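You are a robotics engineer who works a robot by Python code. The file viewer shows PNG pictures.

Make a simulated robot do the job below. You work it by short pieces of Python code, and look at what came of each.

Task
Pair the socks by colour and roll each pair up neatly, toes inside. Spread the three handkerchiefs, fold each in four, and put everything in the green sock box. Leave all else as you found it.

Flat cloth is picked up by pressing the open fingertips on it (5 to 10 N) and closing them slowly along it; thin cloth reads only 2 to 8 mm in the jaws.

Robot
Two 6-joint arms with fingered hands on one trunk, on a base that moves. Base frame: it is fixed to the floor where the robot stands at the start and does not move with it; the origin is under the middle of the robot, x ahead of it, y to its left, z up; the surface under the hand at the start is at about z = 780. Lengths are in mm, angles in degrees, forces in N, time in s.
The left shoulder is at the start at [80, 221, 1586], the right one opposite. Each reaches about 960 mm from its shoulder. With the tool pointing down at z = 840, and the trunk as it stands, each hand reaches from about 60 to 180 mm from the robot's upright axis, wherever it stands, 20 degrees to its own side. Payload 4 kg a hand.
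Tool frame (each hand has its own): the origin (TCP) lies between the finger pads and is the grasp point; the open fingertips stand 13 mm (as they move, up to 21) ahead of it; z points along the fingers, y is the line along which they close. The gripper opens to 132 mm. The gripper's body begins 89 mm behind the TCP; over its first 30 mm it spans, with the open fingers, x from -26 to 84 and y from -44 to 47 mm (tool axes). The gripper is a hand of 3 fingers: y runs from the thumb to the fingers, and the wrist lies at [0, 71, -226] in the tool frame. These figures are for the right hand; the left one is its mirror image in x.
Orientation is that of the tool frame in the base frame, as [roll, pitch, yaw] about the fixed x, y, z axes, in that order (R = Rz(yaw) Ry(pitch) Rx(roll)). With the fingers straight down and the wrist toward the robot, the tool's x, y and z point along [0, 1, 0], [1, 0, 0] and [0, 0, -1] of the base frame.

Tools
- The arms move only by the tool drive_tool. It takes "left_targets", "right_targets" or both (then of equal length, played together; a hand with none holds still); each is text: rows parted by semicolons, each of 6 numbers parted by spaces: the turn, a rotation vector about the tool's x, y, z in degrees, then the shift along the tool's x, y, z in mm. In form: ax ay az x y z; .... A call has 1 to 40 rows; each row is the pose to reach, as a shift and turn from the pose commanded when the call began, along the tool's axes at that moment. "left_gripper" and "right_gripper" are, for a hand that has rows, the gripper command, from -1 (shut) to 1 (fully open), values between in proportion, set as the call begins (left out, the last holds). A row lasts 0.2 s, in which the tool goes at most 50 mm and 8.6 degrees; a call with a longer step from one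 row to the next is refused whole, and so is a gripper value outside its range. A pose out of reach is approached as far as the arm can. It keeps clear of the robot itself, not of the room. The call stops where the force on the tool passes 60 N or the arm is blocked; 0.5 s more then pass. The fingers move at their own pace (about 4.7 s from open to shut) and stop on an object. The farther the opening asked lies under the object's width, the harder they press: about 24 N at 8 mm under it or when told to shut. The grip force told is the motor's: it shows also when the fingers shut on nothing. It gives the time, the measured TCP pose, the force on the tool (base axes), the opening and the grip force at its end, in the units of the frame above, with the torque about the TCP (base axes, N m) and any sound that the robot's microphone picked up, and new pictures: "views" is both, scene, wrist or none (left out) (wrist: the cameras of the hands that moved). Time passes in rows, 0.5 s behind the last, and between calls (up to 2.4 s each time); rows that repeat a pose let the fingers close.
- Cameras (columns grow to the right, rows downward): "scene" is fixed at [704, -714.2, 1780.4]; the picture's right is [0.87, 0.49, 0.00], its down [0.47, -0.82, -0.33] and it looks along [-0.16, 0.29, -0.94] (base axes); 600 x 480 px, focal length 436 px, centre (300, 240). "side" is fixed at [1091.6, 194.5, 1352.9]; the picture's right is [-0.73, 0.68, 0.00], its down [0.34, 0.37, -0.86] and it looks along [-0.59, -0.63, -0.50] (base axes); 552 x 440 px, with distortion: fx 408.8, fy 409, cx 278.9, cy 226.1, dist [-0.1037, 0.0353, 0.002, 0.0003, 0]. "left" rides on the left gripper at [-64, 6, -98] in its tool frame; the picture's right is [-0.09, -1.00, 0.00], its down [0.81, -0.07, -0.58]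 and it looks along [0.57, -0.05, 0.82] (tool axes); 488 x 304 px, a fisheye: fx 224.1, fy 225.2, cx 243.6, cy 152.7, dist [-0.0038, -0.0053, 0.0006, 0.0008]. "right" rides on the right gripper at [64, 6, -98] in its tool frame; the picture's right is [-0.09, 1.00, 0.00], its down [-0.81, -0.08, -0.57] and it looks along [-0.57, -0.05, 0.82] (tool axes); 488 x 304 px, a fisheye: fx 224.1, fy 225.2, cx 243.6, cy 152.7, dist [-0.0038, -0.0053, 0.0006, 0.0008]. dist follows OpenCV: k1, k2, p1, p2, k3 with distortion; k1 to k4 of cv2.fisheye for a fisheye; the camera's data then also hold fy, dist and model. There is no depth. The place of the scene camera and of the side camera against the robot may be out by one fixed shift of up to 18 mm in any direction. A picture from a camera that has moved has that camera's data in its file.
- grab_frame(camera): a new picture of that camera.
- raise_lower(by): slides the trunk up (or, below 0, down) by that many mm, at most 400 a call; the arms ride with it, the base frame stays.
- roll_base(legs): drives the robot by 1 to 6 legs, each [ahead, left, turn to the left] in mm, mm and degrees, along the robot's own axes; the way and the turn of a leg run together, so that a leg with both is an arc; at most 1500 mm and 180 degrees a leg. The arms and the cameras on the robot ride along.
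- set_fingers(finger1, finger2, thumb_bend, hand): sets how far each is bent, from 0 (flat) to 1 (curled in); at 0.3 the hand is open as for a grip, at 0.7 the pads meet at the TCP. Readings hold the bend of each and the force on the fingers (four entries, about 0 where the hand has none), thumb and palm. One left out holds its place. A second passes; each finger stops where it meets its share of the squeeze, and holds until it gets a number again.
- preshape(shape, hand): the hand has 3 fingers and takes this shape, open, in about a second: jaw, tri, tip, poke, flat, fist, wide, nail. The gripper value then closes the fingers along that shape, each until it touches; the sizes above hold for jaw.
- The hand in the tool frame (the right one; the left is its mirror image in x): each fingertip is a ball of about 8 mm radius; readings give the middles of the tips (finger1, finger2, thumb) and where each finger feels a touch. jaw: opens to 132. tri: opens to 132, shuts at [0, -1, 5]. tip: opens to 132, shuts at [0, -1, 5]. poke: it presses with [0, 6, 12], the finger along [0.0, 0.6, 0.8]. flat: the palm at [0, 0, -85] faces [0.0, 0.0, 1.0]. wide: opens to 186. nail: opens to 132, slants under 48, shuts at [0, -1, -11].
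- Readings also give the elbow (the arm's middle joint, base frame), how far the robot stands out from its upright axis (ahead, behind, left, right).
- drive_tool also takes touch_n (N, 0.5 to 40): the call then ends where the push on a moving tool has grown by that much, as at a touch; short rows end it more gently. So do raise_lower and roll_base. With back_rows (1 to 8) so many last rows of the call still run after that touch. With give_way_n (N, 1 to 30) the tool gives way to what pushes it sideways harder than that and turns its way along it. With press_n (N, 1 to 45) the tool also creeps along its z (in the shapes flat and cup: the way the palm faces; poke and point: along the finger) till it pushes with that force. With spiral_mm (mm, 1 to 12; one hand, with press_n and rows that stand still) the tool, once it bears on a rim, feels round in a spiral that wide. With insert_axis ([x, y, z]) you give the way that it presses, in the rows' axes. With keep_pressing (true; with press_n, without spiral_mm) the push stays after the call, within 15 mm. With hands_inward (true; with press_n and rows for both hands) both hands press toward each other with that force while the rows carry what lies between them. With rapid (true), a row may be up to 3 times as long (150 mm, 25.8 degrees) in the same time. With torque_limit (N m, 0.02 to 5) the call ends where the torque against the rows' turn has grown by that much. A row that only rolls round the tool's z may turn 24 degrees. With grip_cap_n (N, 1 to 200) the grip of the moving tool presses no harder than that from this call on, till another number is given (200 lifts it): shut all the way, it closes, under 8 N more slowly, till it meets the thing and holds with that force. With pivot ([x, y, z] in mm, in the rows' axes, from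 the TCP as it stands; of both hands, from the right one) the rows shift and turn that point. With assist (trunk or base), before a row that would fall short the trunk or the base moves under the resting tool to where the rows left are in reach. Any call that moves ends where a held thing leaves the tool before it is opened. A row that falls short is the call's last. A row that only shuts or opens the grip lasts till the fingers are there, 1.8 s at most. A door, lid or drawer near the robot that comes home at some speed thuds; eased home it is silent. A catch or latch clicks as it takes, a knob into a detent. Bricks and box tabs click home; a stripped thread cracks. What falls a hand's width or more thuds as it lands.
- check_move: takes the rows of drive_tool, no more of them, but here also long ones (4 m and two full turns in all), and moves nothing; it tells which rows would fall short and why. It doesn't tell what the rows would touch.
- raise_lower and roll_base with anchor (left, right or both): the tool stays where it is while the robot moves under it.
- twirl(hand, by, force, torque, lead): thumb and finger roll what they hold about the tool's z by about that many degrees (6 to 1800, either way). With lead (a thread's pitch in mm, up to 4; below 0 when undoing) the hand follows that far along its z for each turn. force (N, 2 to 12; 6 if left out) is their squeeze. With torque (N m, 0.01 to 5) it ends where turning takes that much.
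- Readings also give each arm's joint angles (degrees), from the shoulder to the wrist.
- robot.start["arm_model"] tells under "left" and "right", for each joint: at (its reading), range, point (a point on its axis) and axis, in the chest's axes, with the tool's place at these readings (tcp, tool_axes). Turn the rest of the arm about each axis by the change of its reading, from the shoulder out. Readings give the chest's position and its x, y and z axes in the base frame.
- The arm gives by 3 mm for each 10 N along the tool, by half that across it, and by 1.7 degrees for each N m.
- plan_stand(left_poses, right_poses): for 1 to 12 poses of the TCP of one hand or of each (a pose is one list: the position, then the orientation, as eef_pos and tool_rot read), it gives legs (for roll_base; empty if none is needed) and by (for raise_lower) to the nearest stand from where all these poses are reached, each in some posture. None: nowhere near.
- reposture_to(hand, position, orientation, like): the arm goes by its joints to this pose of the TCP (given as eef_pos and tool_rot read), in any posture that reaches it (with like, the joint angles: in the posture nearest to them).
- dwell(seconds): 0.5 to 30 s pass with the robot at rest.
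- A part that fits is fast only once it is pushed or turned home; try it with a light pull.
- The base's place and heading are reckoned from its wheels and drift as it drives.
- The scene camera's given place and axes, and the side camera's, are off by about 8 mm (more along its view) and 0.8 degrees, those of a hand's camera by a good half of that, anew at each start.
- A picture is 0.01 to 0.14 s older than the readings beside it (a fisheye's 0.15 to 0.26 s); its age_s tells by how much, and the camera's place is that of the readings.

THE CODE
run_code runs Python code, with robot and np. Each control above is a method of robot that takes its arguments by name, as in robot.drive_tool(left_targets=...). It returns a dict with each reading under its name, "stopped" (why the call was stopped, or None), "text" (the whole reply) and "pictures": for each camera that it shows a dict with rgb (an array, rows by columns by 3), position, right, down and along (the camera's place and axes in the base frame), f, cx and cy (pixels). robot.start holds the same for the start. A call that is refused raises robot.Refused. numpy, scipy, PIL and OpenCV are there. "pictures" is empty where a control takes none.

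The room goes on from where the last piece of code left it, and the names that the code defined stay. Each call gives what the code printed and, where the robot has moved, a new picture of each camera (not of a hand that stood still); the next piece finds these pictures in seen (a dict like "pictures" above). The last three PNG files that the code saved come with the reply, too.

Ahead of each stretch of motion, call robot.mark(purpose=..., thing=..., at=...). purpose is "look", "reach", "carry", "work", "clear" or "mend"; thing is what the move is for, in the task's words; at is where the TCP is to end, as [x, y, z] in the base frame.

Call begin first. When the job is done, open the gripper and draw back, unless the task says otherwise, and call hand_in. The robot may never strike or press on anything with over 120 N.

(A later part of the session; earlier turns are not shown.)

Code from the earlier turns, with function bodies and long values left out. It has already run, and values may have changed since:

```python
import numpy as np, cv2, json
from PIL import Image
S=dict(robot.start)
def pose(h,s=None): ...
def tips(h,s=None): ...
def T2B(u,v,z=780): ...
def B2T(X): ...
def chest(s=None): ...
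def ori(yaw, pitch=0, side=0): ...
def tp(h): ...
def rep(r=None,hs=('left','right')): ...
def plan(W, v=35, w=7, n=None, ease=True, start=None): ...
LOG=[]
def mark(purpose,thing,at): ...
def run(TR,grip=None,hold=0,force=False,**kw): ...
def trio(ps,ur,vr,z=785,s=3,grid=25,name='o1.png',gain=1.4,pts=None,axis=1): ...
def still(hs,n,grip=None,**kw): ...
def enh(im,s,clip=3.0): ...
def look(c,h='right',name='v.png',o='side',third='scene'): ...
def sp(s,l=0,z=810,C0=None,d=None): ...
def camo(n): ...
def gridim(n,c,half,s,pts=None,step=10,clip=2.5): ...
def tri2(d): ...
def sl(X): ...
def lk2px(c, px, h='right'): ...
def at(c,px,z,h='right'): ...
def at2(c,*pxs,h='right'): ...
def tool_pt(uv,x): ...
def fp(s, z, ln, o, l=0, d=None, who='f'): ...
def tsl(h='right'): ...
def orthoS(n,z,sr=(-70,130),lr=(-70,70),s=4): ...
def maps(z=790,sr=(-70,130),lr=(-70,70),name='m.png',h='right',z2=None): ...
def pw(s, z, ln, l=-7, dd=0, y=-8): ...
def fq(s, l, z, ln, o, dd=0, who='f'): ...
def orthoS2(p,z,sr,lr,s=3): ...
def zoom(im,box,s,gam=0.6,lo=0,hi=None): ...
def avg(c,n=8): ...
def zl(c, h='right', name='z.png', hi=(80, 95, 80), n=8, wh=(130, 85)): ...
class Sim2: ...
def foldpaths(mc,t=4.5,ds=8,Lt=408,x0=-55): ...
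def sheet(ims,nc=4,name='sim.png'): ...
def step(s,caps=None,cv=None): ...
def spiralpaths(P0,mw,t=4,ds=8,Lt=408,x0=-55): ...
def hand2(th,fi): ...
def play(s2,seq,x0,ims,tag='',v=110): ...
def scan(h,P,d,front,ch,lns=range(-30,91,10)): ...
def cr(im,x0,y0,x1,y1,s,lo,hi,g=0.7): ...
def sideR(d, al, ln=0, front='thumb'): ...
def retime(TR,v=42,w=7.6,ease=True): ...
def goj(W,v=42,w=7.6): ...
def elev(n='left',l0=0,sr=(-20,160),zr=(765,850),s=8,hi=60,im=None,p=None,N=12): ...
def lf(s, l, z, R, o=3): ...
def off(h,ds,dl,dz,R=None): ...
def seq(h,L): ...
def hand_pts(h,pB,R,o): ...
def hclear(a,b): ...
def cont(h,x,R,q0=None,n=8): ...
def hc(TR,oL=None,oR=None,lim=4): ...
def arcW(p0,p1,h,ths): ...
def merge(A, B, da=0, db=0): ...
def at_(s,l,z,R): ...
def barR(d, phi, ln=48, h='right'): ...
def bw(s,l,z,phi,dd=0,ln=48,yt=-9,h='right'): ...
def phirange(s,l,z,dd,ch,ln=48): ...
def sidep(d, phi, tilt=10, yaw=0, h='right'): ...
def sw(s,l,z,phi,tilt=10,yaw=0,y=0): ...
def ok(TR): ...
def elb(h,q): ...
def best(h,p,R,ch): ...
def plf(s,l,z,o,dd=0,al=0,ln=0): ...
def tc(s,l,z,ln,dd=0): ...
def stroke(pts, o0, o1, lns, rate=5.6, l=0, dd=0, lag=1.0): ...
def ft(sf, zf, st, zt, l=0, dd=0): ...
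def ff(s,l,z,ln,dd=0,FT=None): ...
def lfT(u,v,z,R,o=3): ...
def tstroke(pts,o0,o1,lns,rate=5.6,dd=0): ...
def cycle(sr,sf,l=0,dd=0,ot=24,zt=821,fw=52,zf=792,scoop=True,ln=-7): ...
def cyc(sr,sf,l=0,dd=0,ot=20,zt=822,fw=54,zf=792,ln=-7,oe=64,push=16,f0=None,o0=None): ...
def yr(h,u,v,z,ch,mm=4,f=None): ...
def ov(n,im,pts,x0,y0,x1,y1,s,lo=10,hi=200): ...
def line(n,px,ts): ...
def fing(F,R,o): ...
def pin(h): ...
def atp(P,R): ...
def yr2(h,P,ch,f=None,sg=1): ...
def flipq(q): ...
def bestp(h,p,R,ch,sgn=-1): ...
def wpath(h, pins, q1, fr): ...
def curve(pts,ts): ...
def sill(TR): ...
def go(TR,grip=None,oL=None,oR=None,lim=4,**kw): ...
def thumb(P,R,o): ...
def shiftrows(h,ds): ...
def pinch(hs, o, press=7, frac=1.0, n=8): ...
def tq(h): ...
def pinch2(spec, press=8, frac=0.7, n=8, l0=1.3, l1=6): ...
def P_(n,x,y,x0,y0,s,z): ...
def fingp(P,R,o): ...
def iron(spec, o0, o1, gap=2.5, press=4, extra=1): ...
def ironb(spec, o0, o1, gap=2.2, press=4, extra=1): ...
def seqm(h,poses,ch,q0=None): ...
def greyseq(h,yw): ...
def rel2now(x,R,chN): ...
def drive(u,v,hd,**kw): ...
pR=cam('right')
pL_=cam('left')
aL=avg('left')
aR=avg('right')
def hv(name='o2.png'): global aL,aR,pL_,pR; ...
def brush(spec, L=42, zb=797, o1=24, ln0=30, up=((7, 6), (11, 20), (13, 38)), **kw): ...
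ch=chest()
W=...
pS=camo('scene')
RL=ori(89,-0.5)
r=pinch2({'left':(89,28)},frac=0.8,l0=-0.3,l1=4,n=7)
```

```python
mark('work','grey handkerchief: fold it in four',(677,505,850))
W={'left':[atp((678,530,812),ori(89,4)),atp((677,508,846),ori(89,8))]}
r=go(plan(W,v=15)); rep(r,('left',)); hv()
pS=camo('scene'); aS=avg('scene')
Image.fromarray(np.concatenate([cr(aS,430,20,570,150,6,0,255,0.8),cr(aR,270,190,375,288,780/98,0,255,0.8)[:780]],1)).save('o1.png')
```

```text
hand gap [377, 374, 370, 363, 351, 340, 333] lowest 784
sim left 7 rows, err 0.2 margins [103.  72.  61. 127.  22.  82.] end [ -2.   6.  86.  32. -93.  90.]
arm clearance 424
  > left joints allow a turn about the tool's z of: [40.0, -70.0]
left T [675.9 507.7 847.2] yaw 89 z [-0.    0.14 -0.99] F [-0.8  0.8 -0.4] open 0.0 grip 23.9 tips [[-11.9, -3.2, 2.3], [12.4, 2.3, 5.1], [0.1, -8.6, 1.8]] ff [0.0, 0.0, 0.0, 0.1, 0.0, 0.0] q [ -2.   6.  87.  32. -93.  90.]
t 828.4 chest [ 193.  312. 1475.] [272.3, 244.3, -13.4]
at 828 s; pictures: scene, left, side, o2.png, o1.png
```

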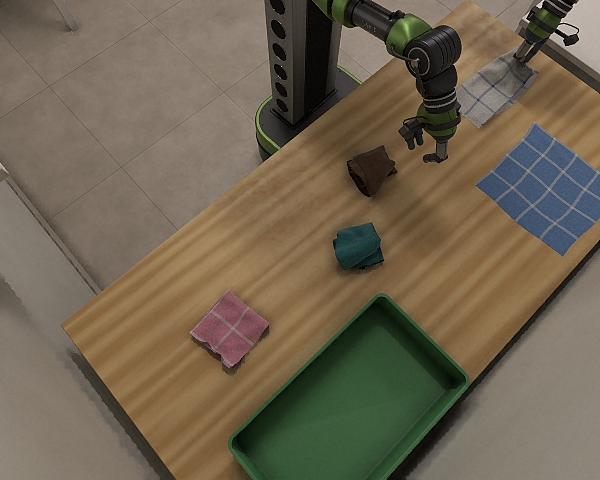

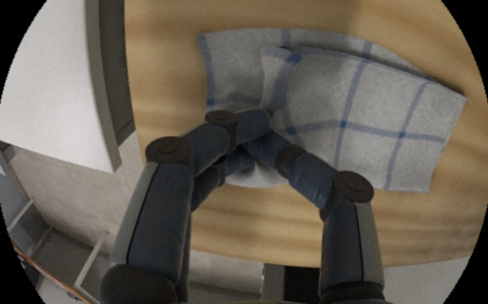

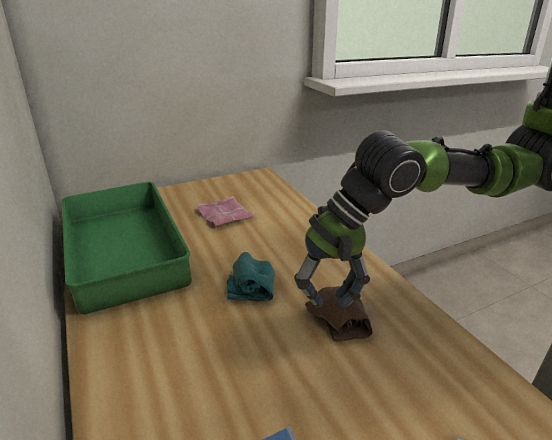

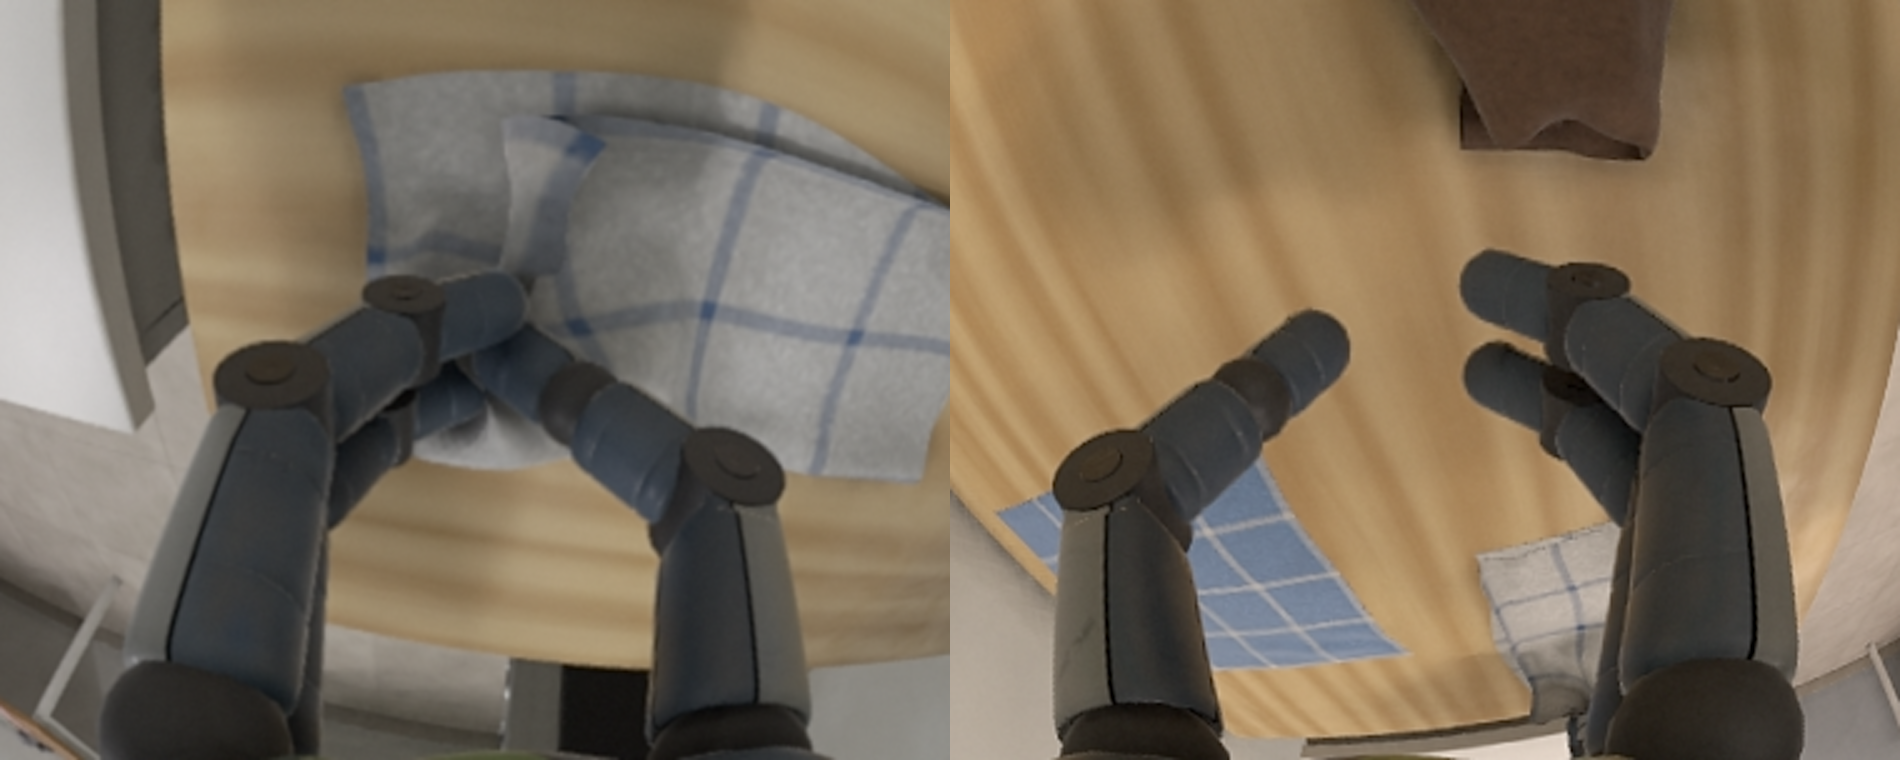

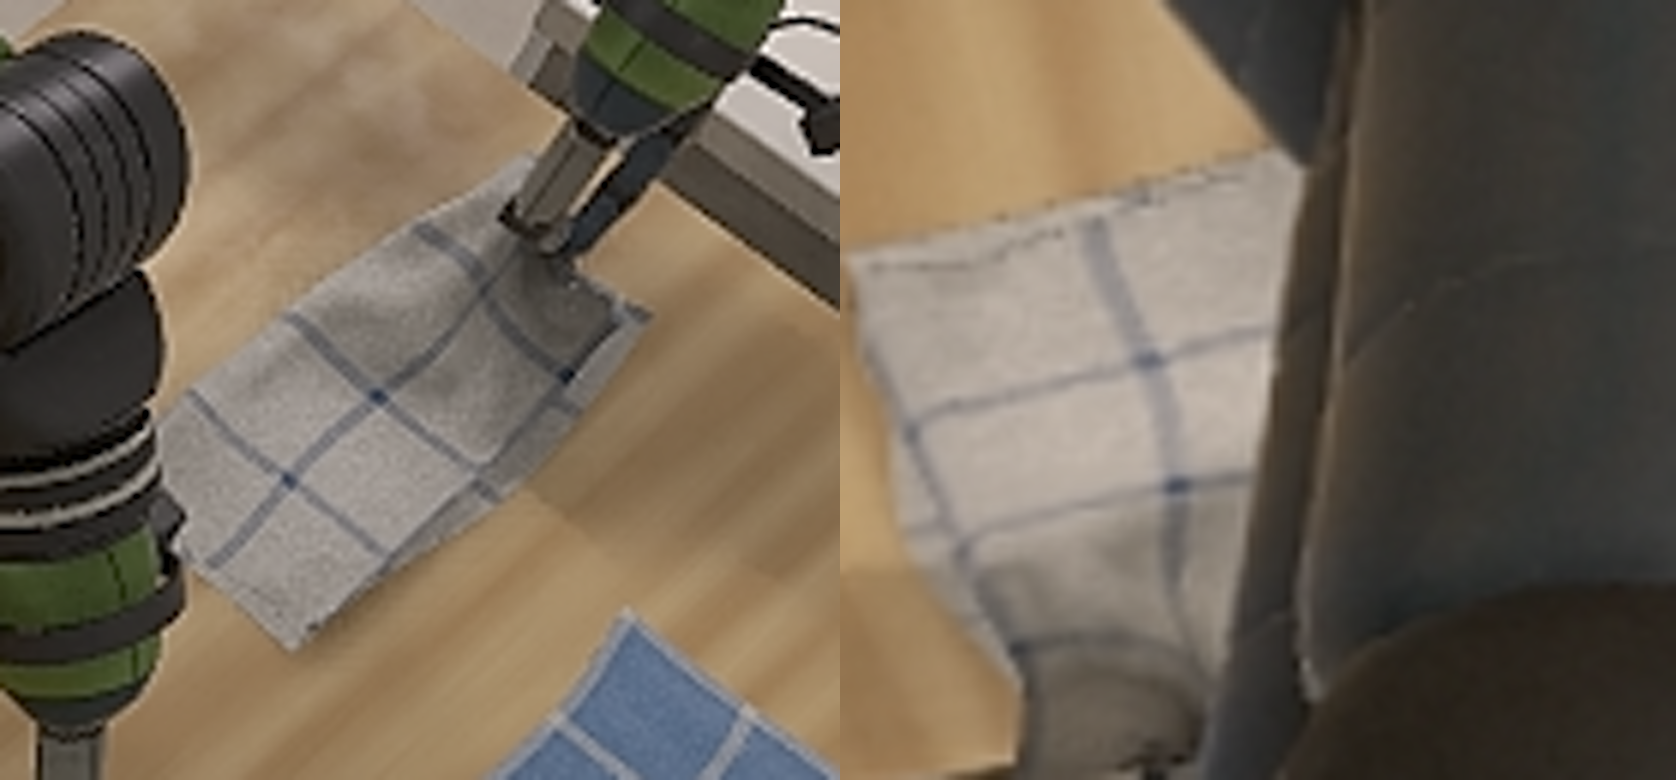

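```python
mark('mend','grey handkerchief: lay the top layer back and brush its hem out',(678,595,815))
r=go(plan({'left':[atp((679,526,822),ori(89,6)),atp((680,536,802),ori(89,5))]},v=16))
Tt=B2T(tips('left')[2]); print(Tt)
TR={'left':[]}
spec=[(-1,800,3),(-3,799,9),(-4,798,14),(-4,797,20),(-1,796.5,26),(5,796,31),(13,796,37),(21,796,42),(29,796,42),(37,796,42),(44,799,42),(48,808,42),(48,818,42)]
for dv,z,o in spec:
    R=ori(89,5); TR['left'].append((T2B(*thumb((680,Tt[1]+dv,z),R,o)[0]),R))
r=go(TR,grip={'left':42}); rep(r,('left',)); hv()
pS=camo('scene'); aS=avg('scene')
trio([dict(pS,rgb=aS),dict(pL_,rgb=aL),dict(pR,rgb=aR)],(560,790),(260,600),z=782,s=1.9,grid=25,name='o1.png',gain=1.1)
```

```text
hand gap [340, 353, 365, 372, 375] lowest 791
sim left 5 rows, err 0.3 margins [104.  72.  62. 129.  22.  84.] end [  3.   8.  76.  35. -90.  81.]
arm clearance 429
[680.51215371 527.43622978 805.06920722]
hand gap [375, 376, 377, 380, 386, 395, 406, 416, 424, 432, 439, 443, 440] lowest 787
sim left 13 rows, err 0.2 margins [ 95.  74.  70. 129.  18.  91.] end [ 12.  10.  77.  34. -97.  75.]
arm clearance 442
  > left joints allow a turn about the tool's z of: [40.0, -90.0]
left T [679.9 604.3 823.5] yaw 89 z [ 0.    0.08 -1.  ] F [-0.7  0.7 -0.7] open 42.6 grip 0.0 tips [[-12.0, 28.7, 5.0], [12.6, 28.7, 4.8], [-0.2, -31.2, 4.2]] ff [0.0, 0.0, 0.1, 0.0, 0.1, 0.0] q [ 12.   9.  78.  34. -97.  74.]
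t 833.0 chest [ 193.  312. 1475.] [272.3, 244.3, -13.4]
at 833 s; pictures: scene, left, side, o2.png, o1.png
```

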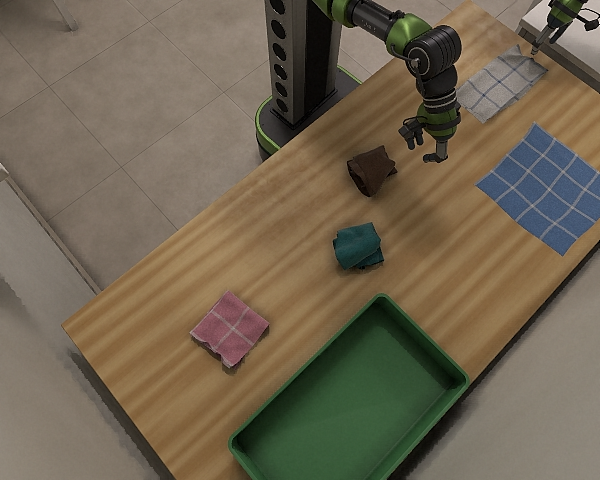

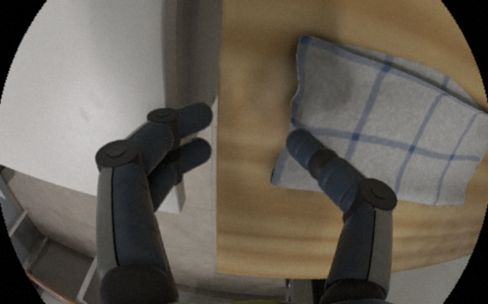

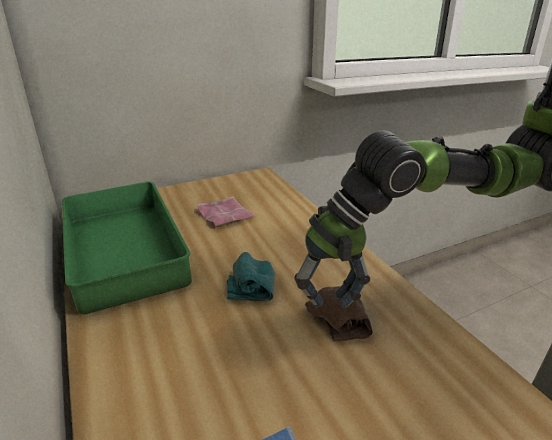

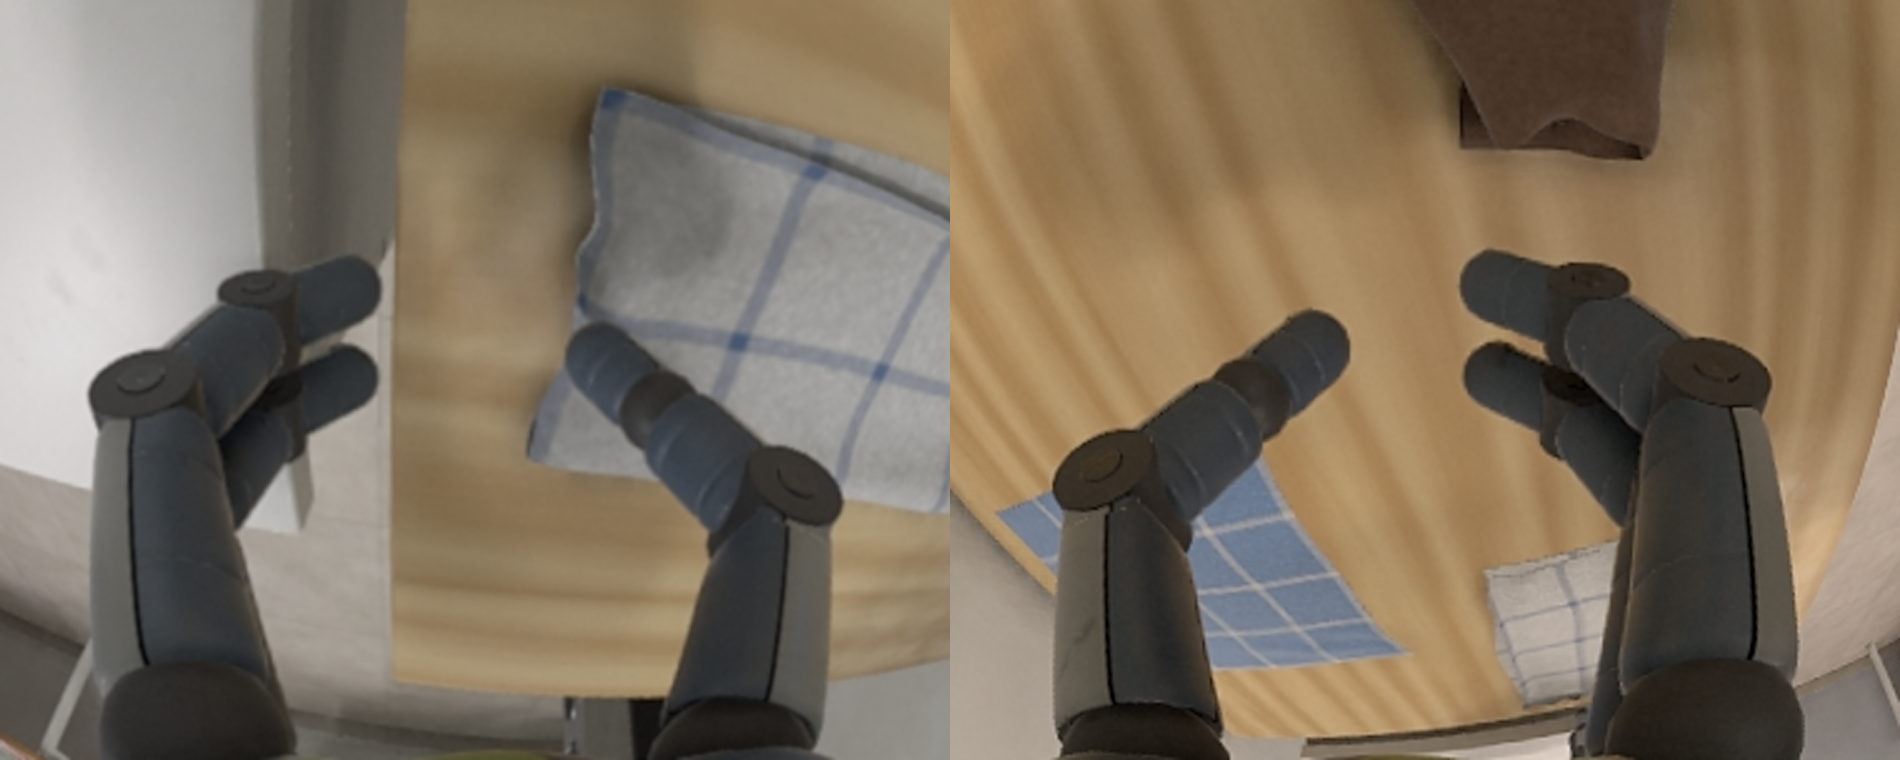

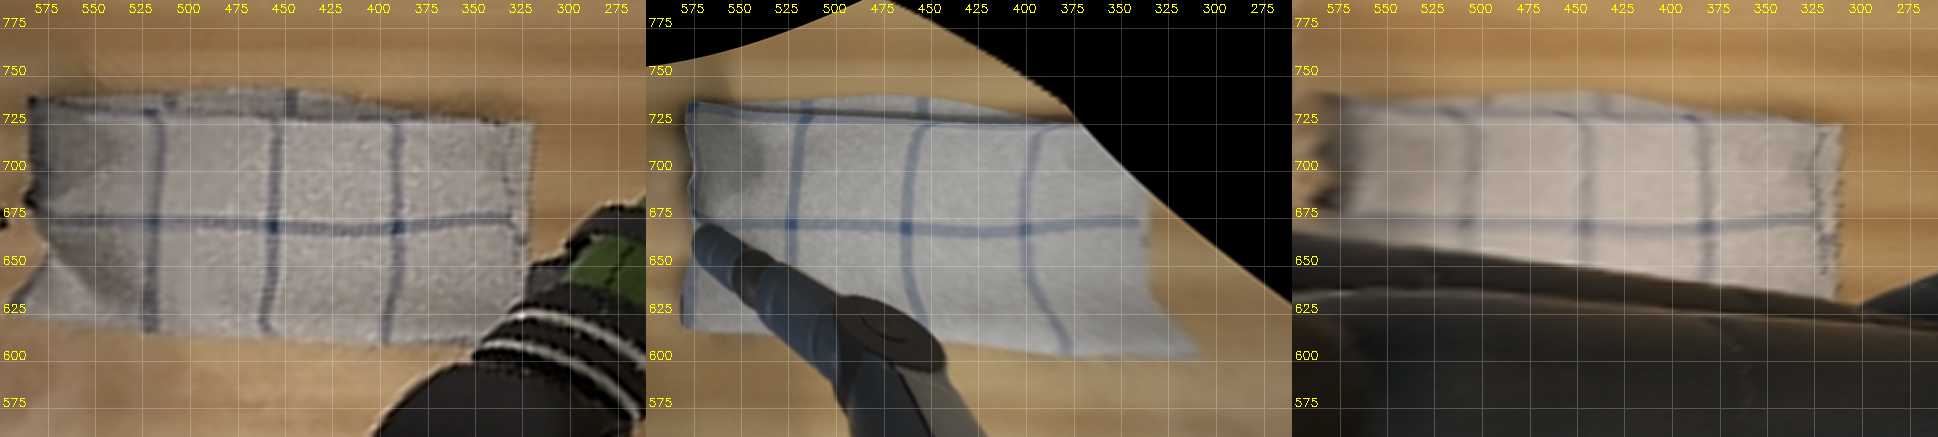

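```python
mark('reach','grey handkerchief: pinch both layers of the left end',(677,558,795))
RL=ori(89,0)
r=go(plan({'left':[fingp((677,592,816),ori(89,2),43),fingp((677,588,792),RL,43)]},v=16))
t0=tq('left'); print('free',t0)
r=still(['left'],3,press_n=9); t1=tq('left'); print('pressed',t1,S['left_finger forces'],S['left_fingertips'],tp('left'))
dT=t1[0]-t0[0]; dF=t1[1][2]-t0[1][2]; print('centre of load y %.1f x %.1f'%(dT[0]/dF*1000,-dT[1]/dF*1000)); hv()
```

```text
hand gap [432, 417, 405, 401, 401, 403] lowest 783
sim left 6 rows, err 0.3 margins [ 96.  74.  69. 125.  19.  94.] end [  9.   9.  72.  39. -92.  75.]
arm clearance 442
free (array([ 0.114,  0.026, -0.01 ]), array([ 0.4,  0.7, -0.2]))
pressed (array([0.266, 0.008, 0.02 ]), array([-3.6,  1.9, 14.9])) [3.1, 2.9, 0.0, 0.0, 0.0, 0.1] [[-12.0, 28.7, 5.0], [12.6, 28.7, 4.8], [0.3, -29.9, 4.6]] [677.13751144 557.91400825 794.4       ]
centre of load y 10.1 x 1.2
at 836 s; pictures: scene, left, side, o2.png
```

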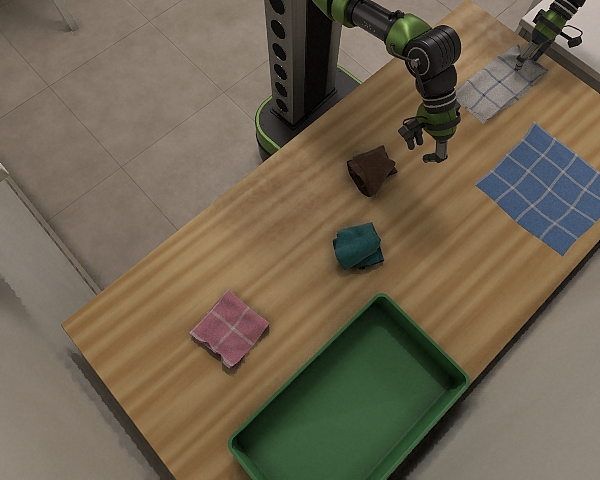

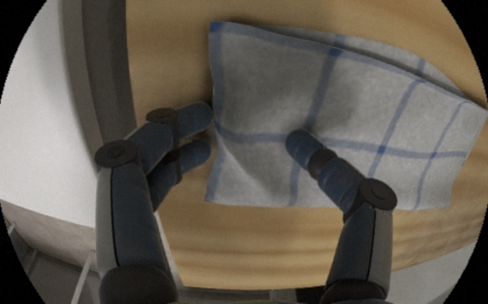

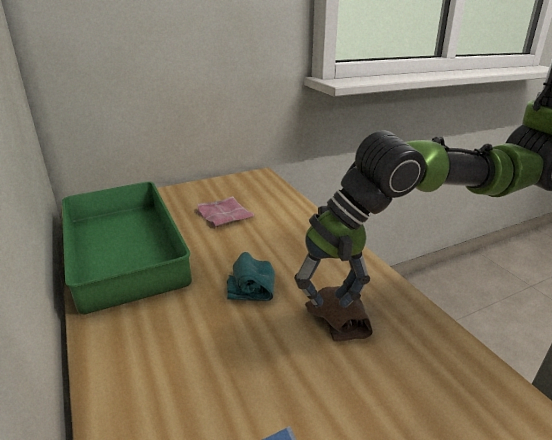

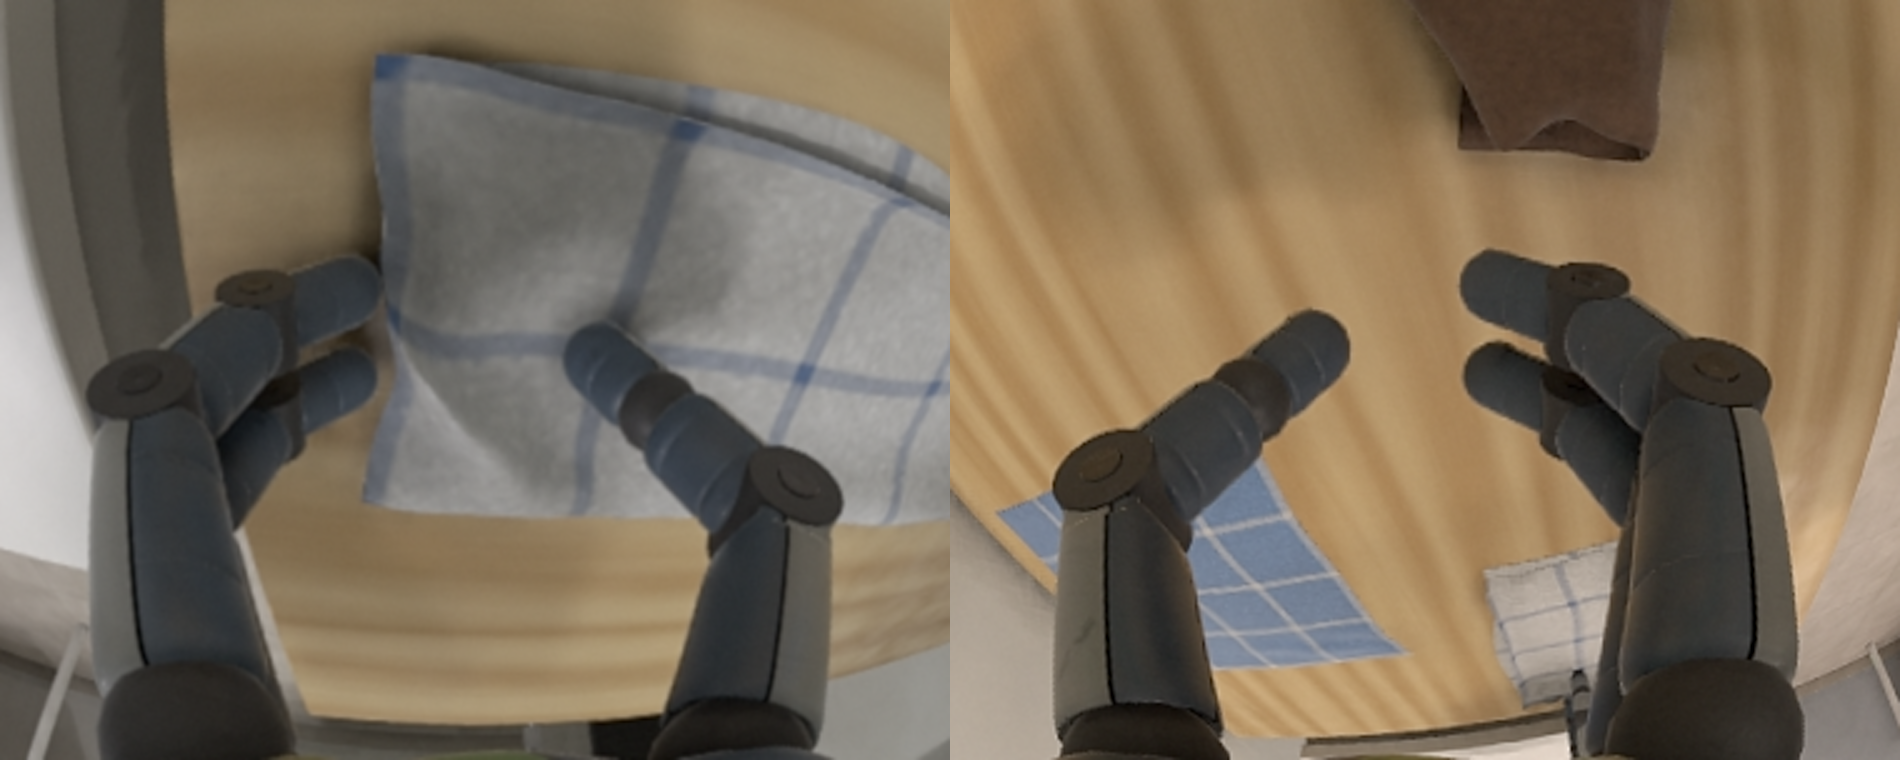

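```python
def close2(spec,press=9,frac=0.85,l0=0,l1=3,add=0.5):
    TR={}; n=int(np.ceil(max(o for yw,o in spec.values())/5.6))+2
    for h,(yw,o) in spec.items():
        p,R=pose(h); y=ori(yw)[:,1]; TR[h]=[]
        for i in range(n):
            oo=max(-6,o-5.6*(i+0.6)); sep=max(oo+16,12); ln=min(l1,np.degrees(np.arctan2(np.tan(np.radians(l0))*(o+16)+add*(1-max(oo,0)/o),sep)))
            TR[h].append((p-y*frac*(o-oo)/2,ori(yw,ln)))
    return run(TR,grip={h:0 for h in spec},press_n=press)
r=close2({'left':(89,42)}); rep(r,('left',)); hv('o1.png')
mark('work','grey handkerchief: fold it in four',(677,520,842))
P=B2T(pin('left')); print(P)
r=go(plan({'left':[atp((677,P[1]-2,810),ori(89,4)),atp((677,P[1]-18,838),ori(89,8))]},v=15)); rep(r,('left',)); hv()
```

```text
sim left 10 rows, err 0.0 margins [ 98.  75.  69. 125.  24.  94.] end [  5.   9.  73.  37. -89.  78.]
arm clearance 442
  > left joints allow a turn about the tool's z of: [70.0, -80.0]
left T [677.6 537.  794.1] yaw 89 z [ 0.    0.05 -1.  ] F [-0.4  0.5  8. ] open 4.3 grip 23.8 tips [[-11.4, 2.0, 5.2], [12.2, 0.0, 4.0], [-0.2, -12.8, 1.4]] ff [0.0, 0.0, 0.1, 0.1, 0.1, 0.0] q [  5.   8.  74.  37. -89.  78.]
t 838.4 chest [ 193.  311. 1475.] [272.3, 244.3, -13.4]
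[494.65951176 709.21931939 789.60465982]
hand gap [395, 418, 441, 462, 481, 497, 510, 522, 531, 537, 542, 544, 545, 544, 534, 521, 514] lowest 779
sim left 17 rows, err 0.2 margins [ 82.  75.  63. 127.  12.  96.] end [  21.   13.   76.   29. -103.   68.]
arm clearance 442
STOPPED: stopped in row 16 (left hand): the held thing left the tool; the commanded pose is now the measured one
  > left joints allow a turn about the tool's z of: [30.0, -100.0]
  > stopped in row 16 (left hand): the held thing left the tool; the commanded pose is now the measured one
left T [675.2 697.6 831.4] yaw 89 z [-0.01  0.12 -0.99] F [-1.2  0.5 -1.1] open 2.3 grip 0.0 tips [[-12.5, -0.4, 5.0], [11.1, 0.4, 5.3], [0.2, -18.1, 3.0]] ff [0.1, 0.1, 0.0, 0.0, 0.0, 0.1] q [  22.   14.   74.   30. -102.   66.]
t 842.2 chest [ 194.  312. 1475.] [272.3, 244.4, -13.4]
at 842 s; pictures: scene, left, side, o1.png, o2.png
```

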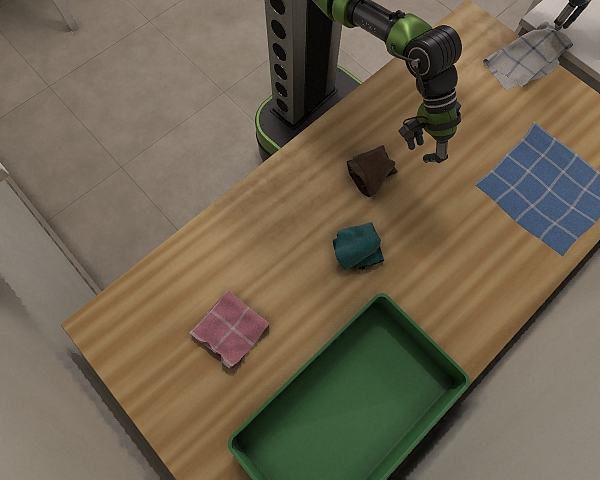

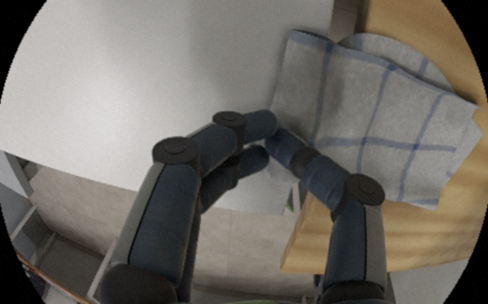

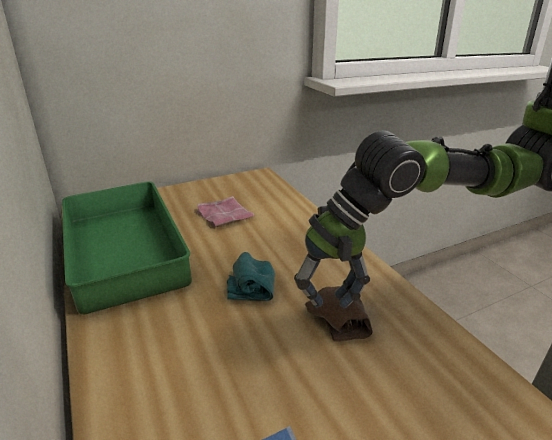

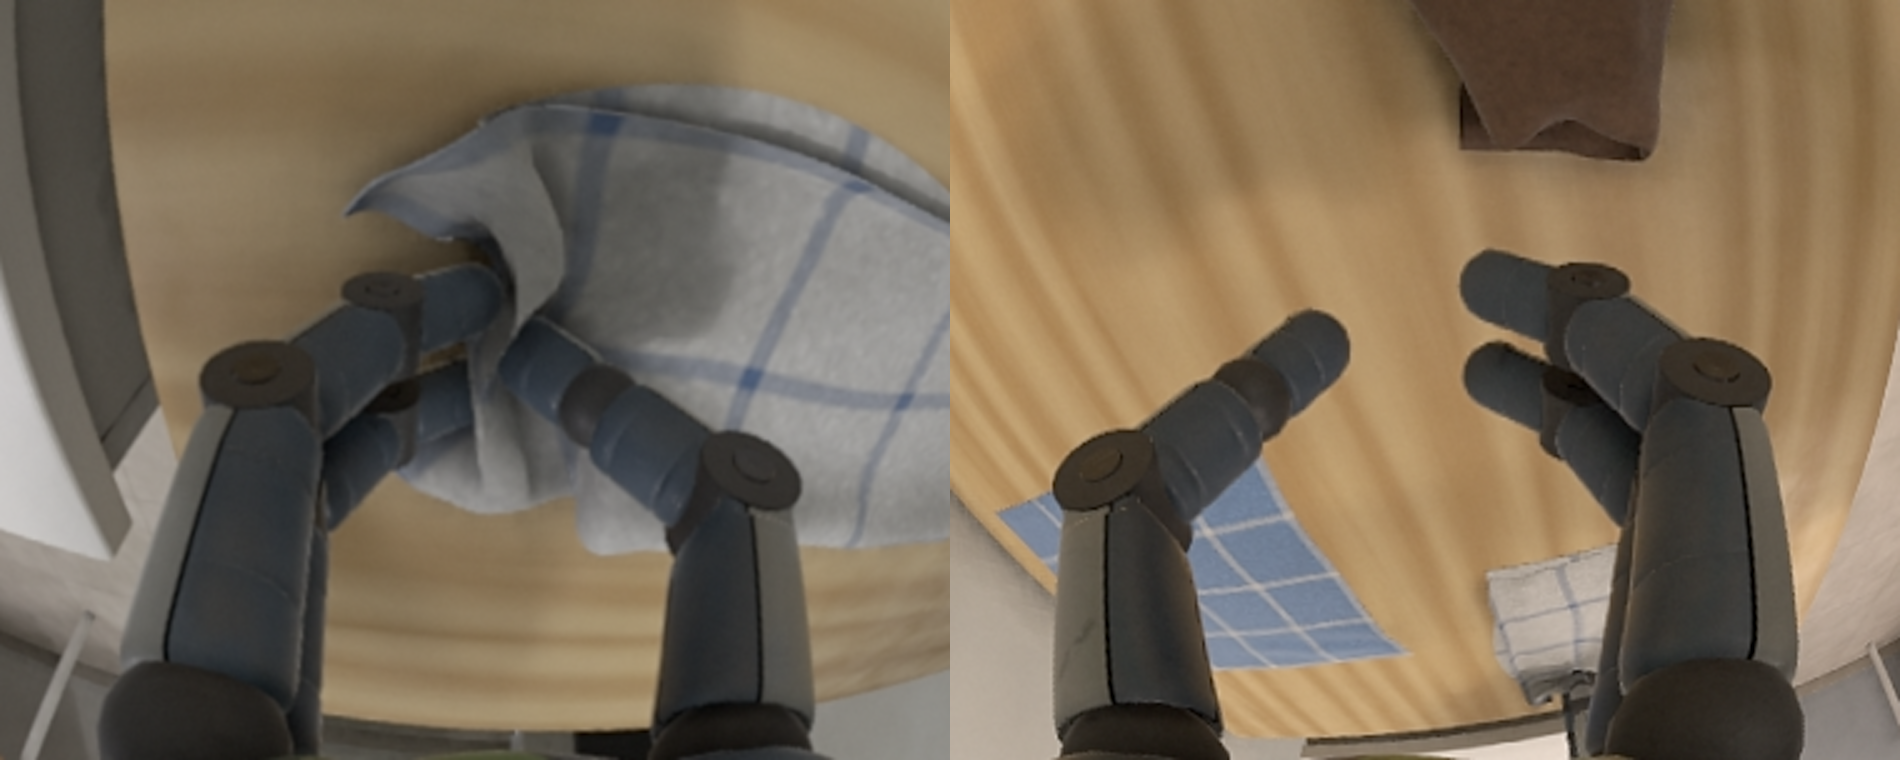

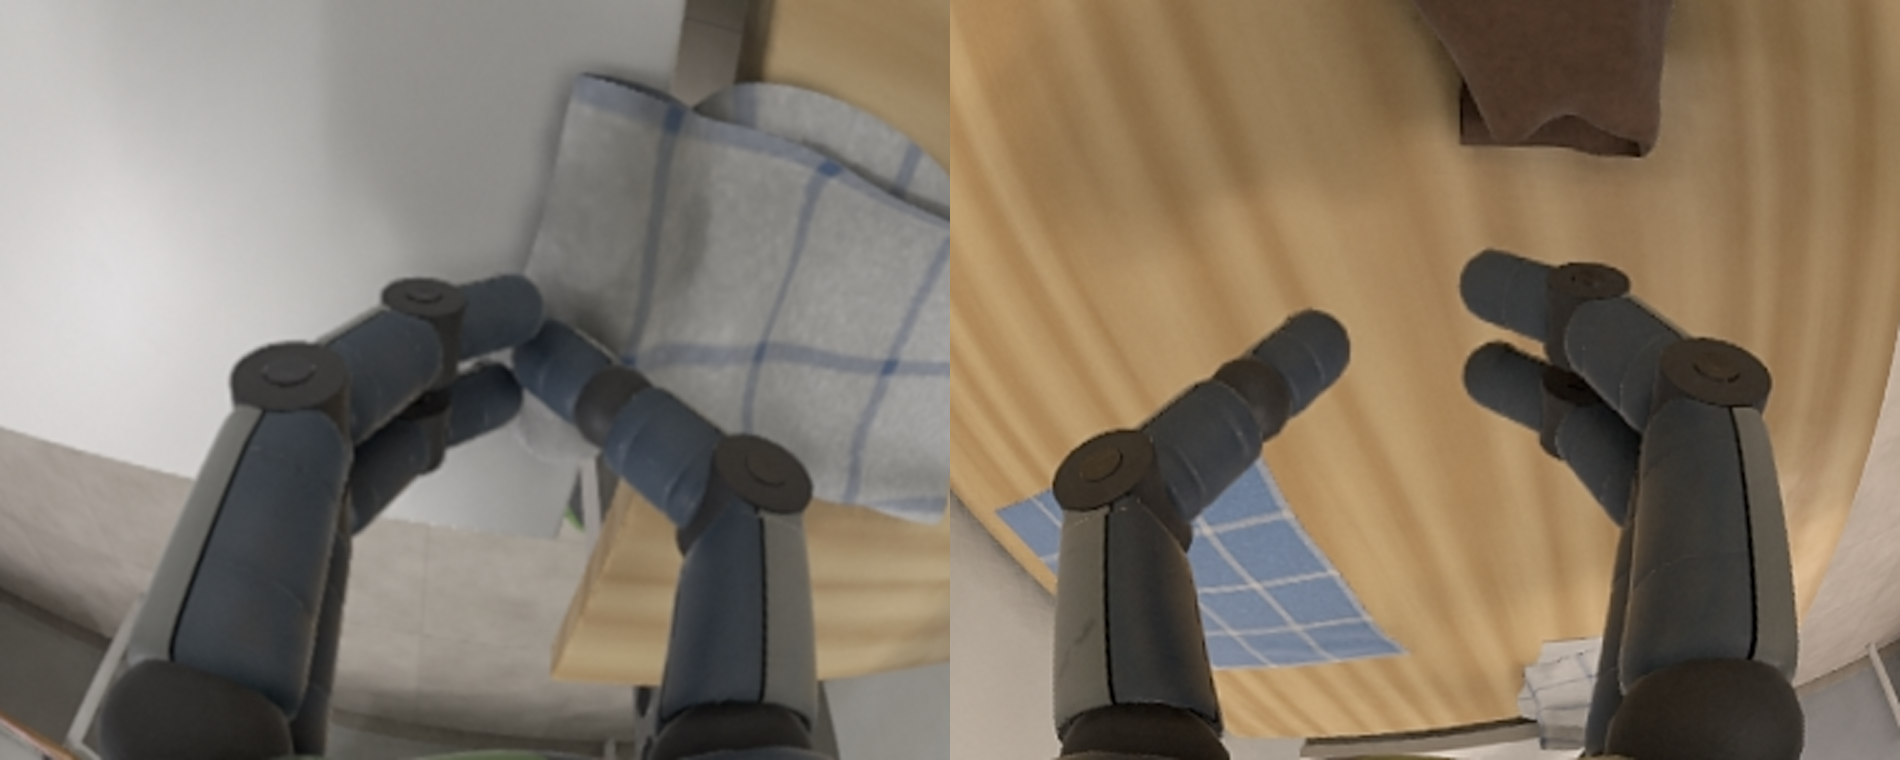

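```python
pS=camo('scene'); aS=avg('scene',12)
trio([dict(pS,rgb=aS),dict(pL_,rgb=aL)],(540,800),(380,760),z=782,s=2.5,grid=25,name='o1.png',gain=1.1)
Image.fromarray(np.concatenate([cr(aS,460,0,600,120,7,0,255,0.9),cr(aL,230,10,488,290,3,0,255,0.8)],1)).save('o2.png')
print(LOG[-1])
```

```text
clock: 842.2
left_eef_pos: [847.2, 474.1, 831.4]
left_tool_rot: [172.9, -0.4, 162.5]
left_ft_force: [-1.0, 0.8, -1.1]
left_wrist_torque: [-0.12, -0.14, 0.0]
left_opening: 2.3
left_finger_force: 0.0
left_shape: jaw
left_bend: [0.73, 0.73, 0.64]
left_finger forces: [0.1, 0.1, 0.0, 0.0, 0.0, 0.1]
left_fingertips: [[-12.5, -0.4, 5.0], [11.1, 0.4, 5.3], [0.2, -18.1, 3.0]]
left_joint angles: [22.5, 13.5, 0.0, 73.7, 29.7, -102.0, 65.8]
left_elbow: [524.0, 460.0, 1119.0]
right_eef_pos: [684.1, -137.5, 905.4]
right_tool_rot: [179.9, 0.1, -119.6]
right_ft_force: [-0.2, 0.9, 0.0]
right_wrist_torque: [-0.16, -0.02, -0.06]
right_opening: 25.4
right_finger_force: 0.0
right_shape: jaw
right_bend: [0.63, 0.63, 0.62]
right_finger forces: [0.0, 0.0, 0.0, 0.0, 0.0, 0.1]
right_fingertips: [[12.3, 19.6, 4.8], [-11.7, 19.9, 4.5], [0.1, -21.0, 4.8]]
right_joint angles: [6.1, -6.1, 0.0, 108.1, -7.3, -62.6, -168.7]
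right_elbow: [297.0, 11.0, 1098.0]
left joints allow a turn about the tool's z of: [30.0, -100.0]
trunk travel left (down, up): [-728.0, 112.0]
robot x, y, heading: [272.3, 244.4, -13.4]
stands out: [600.0, 290.0, 460.0, 360.0]
chest position: [275.1, 242.9, 1474.9]
chest axes: [[0.9733, -0.2297, -0.0021], [0.2297, 0.9733, 0.0002], [0.002, -0.0007, 1.0]]
stopped in row 16 (left hand): the held thing left the tool; the commanded pose is now the measured one
at 842 s; pictures: o1.png, o2.png
```

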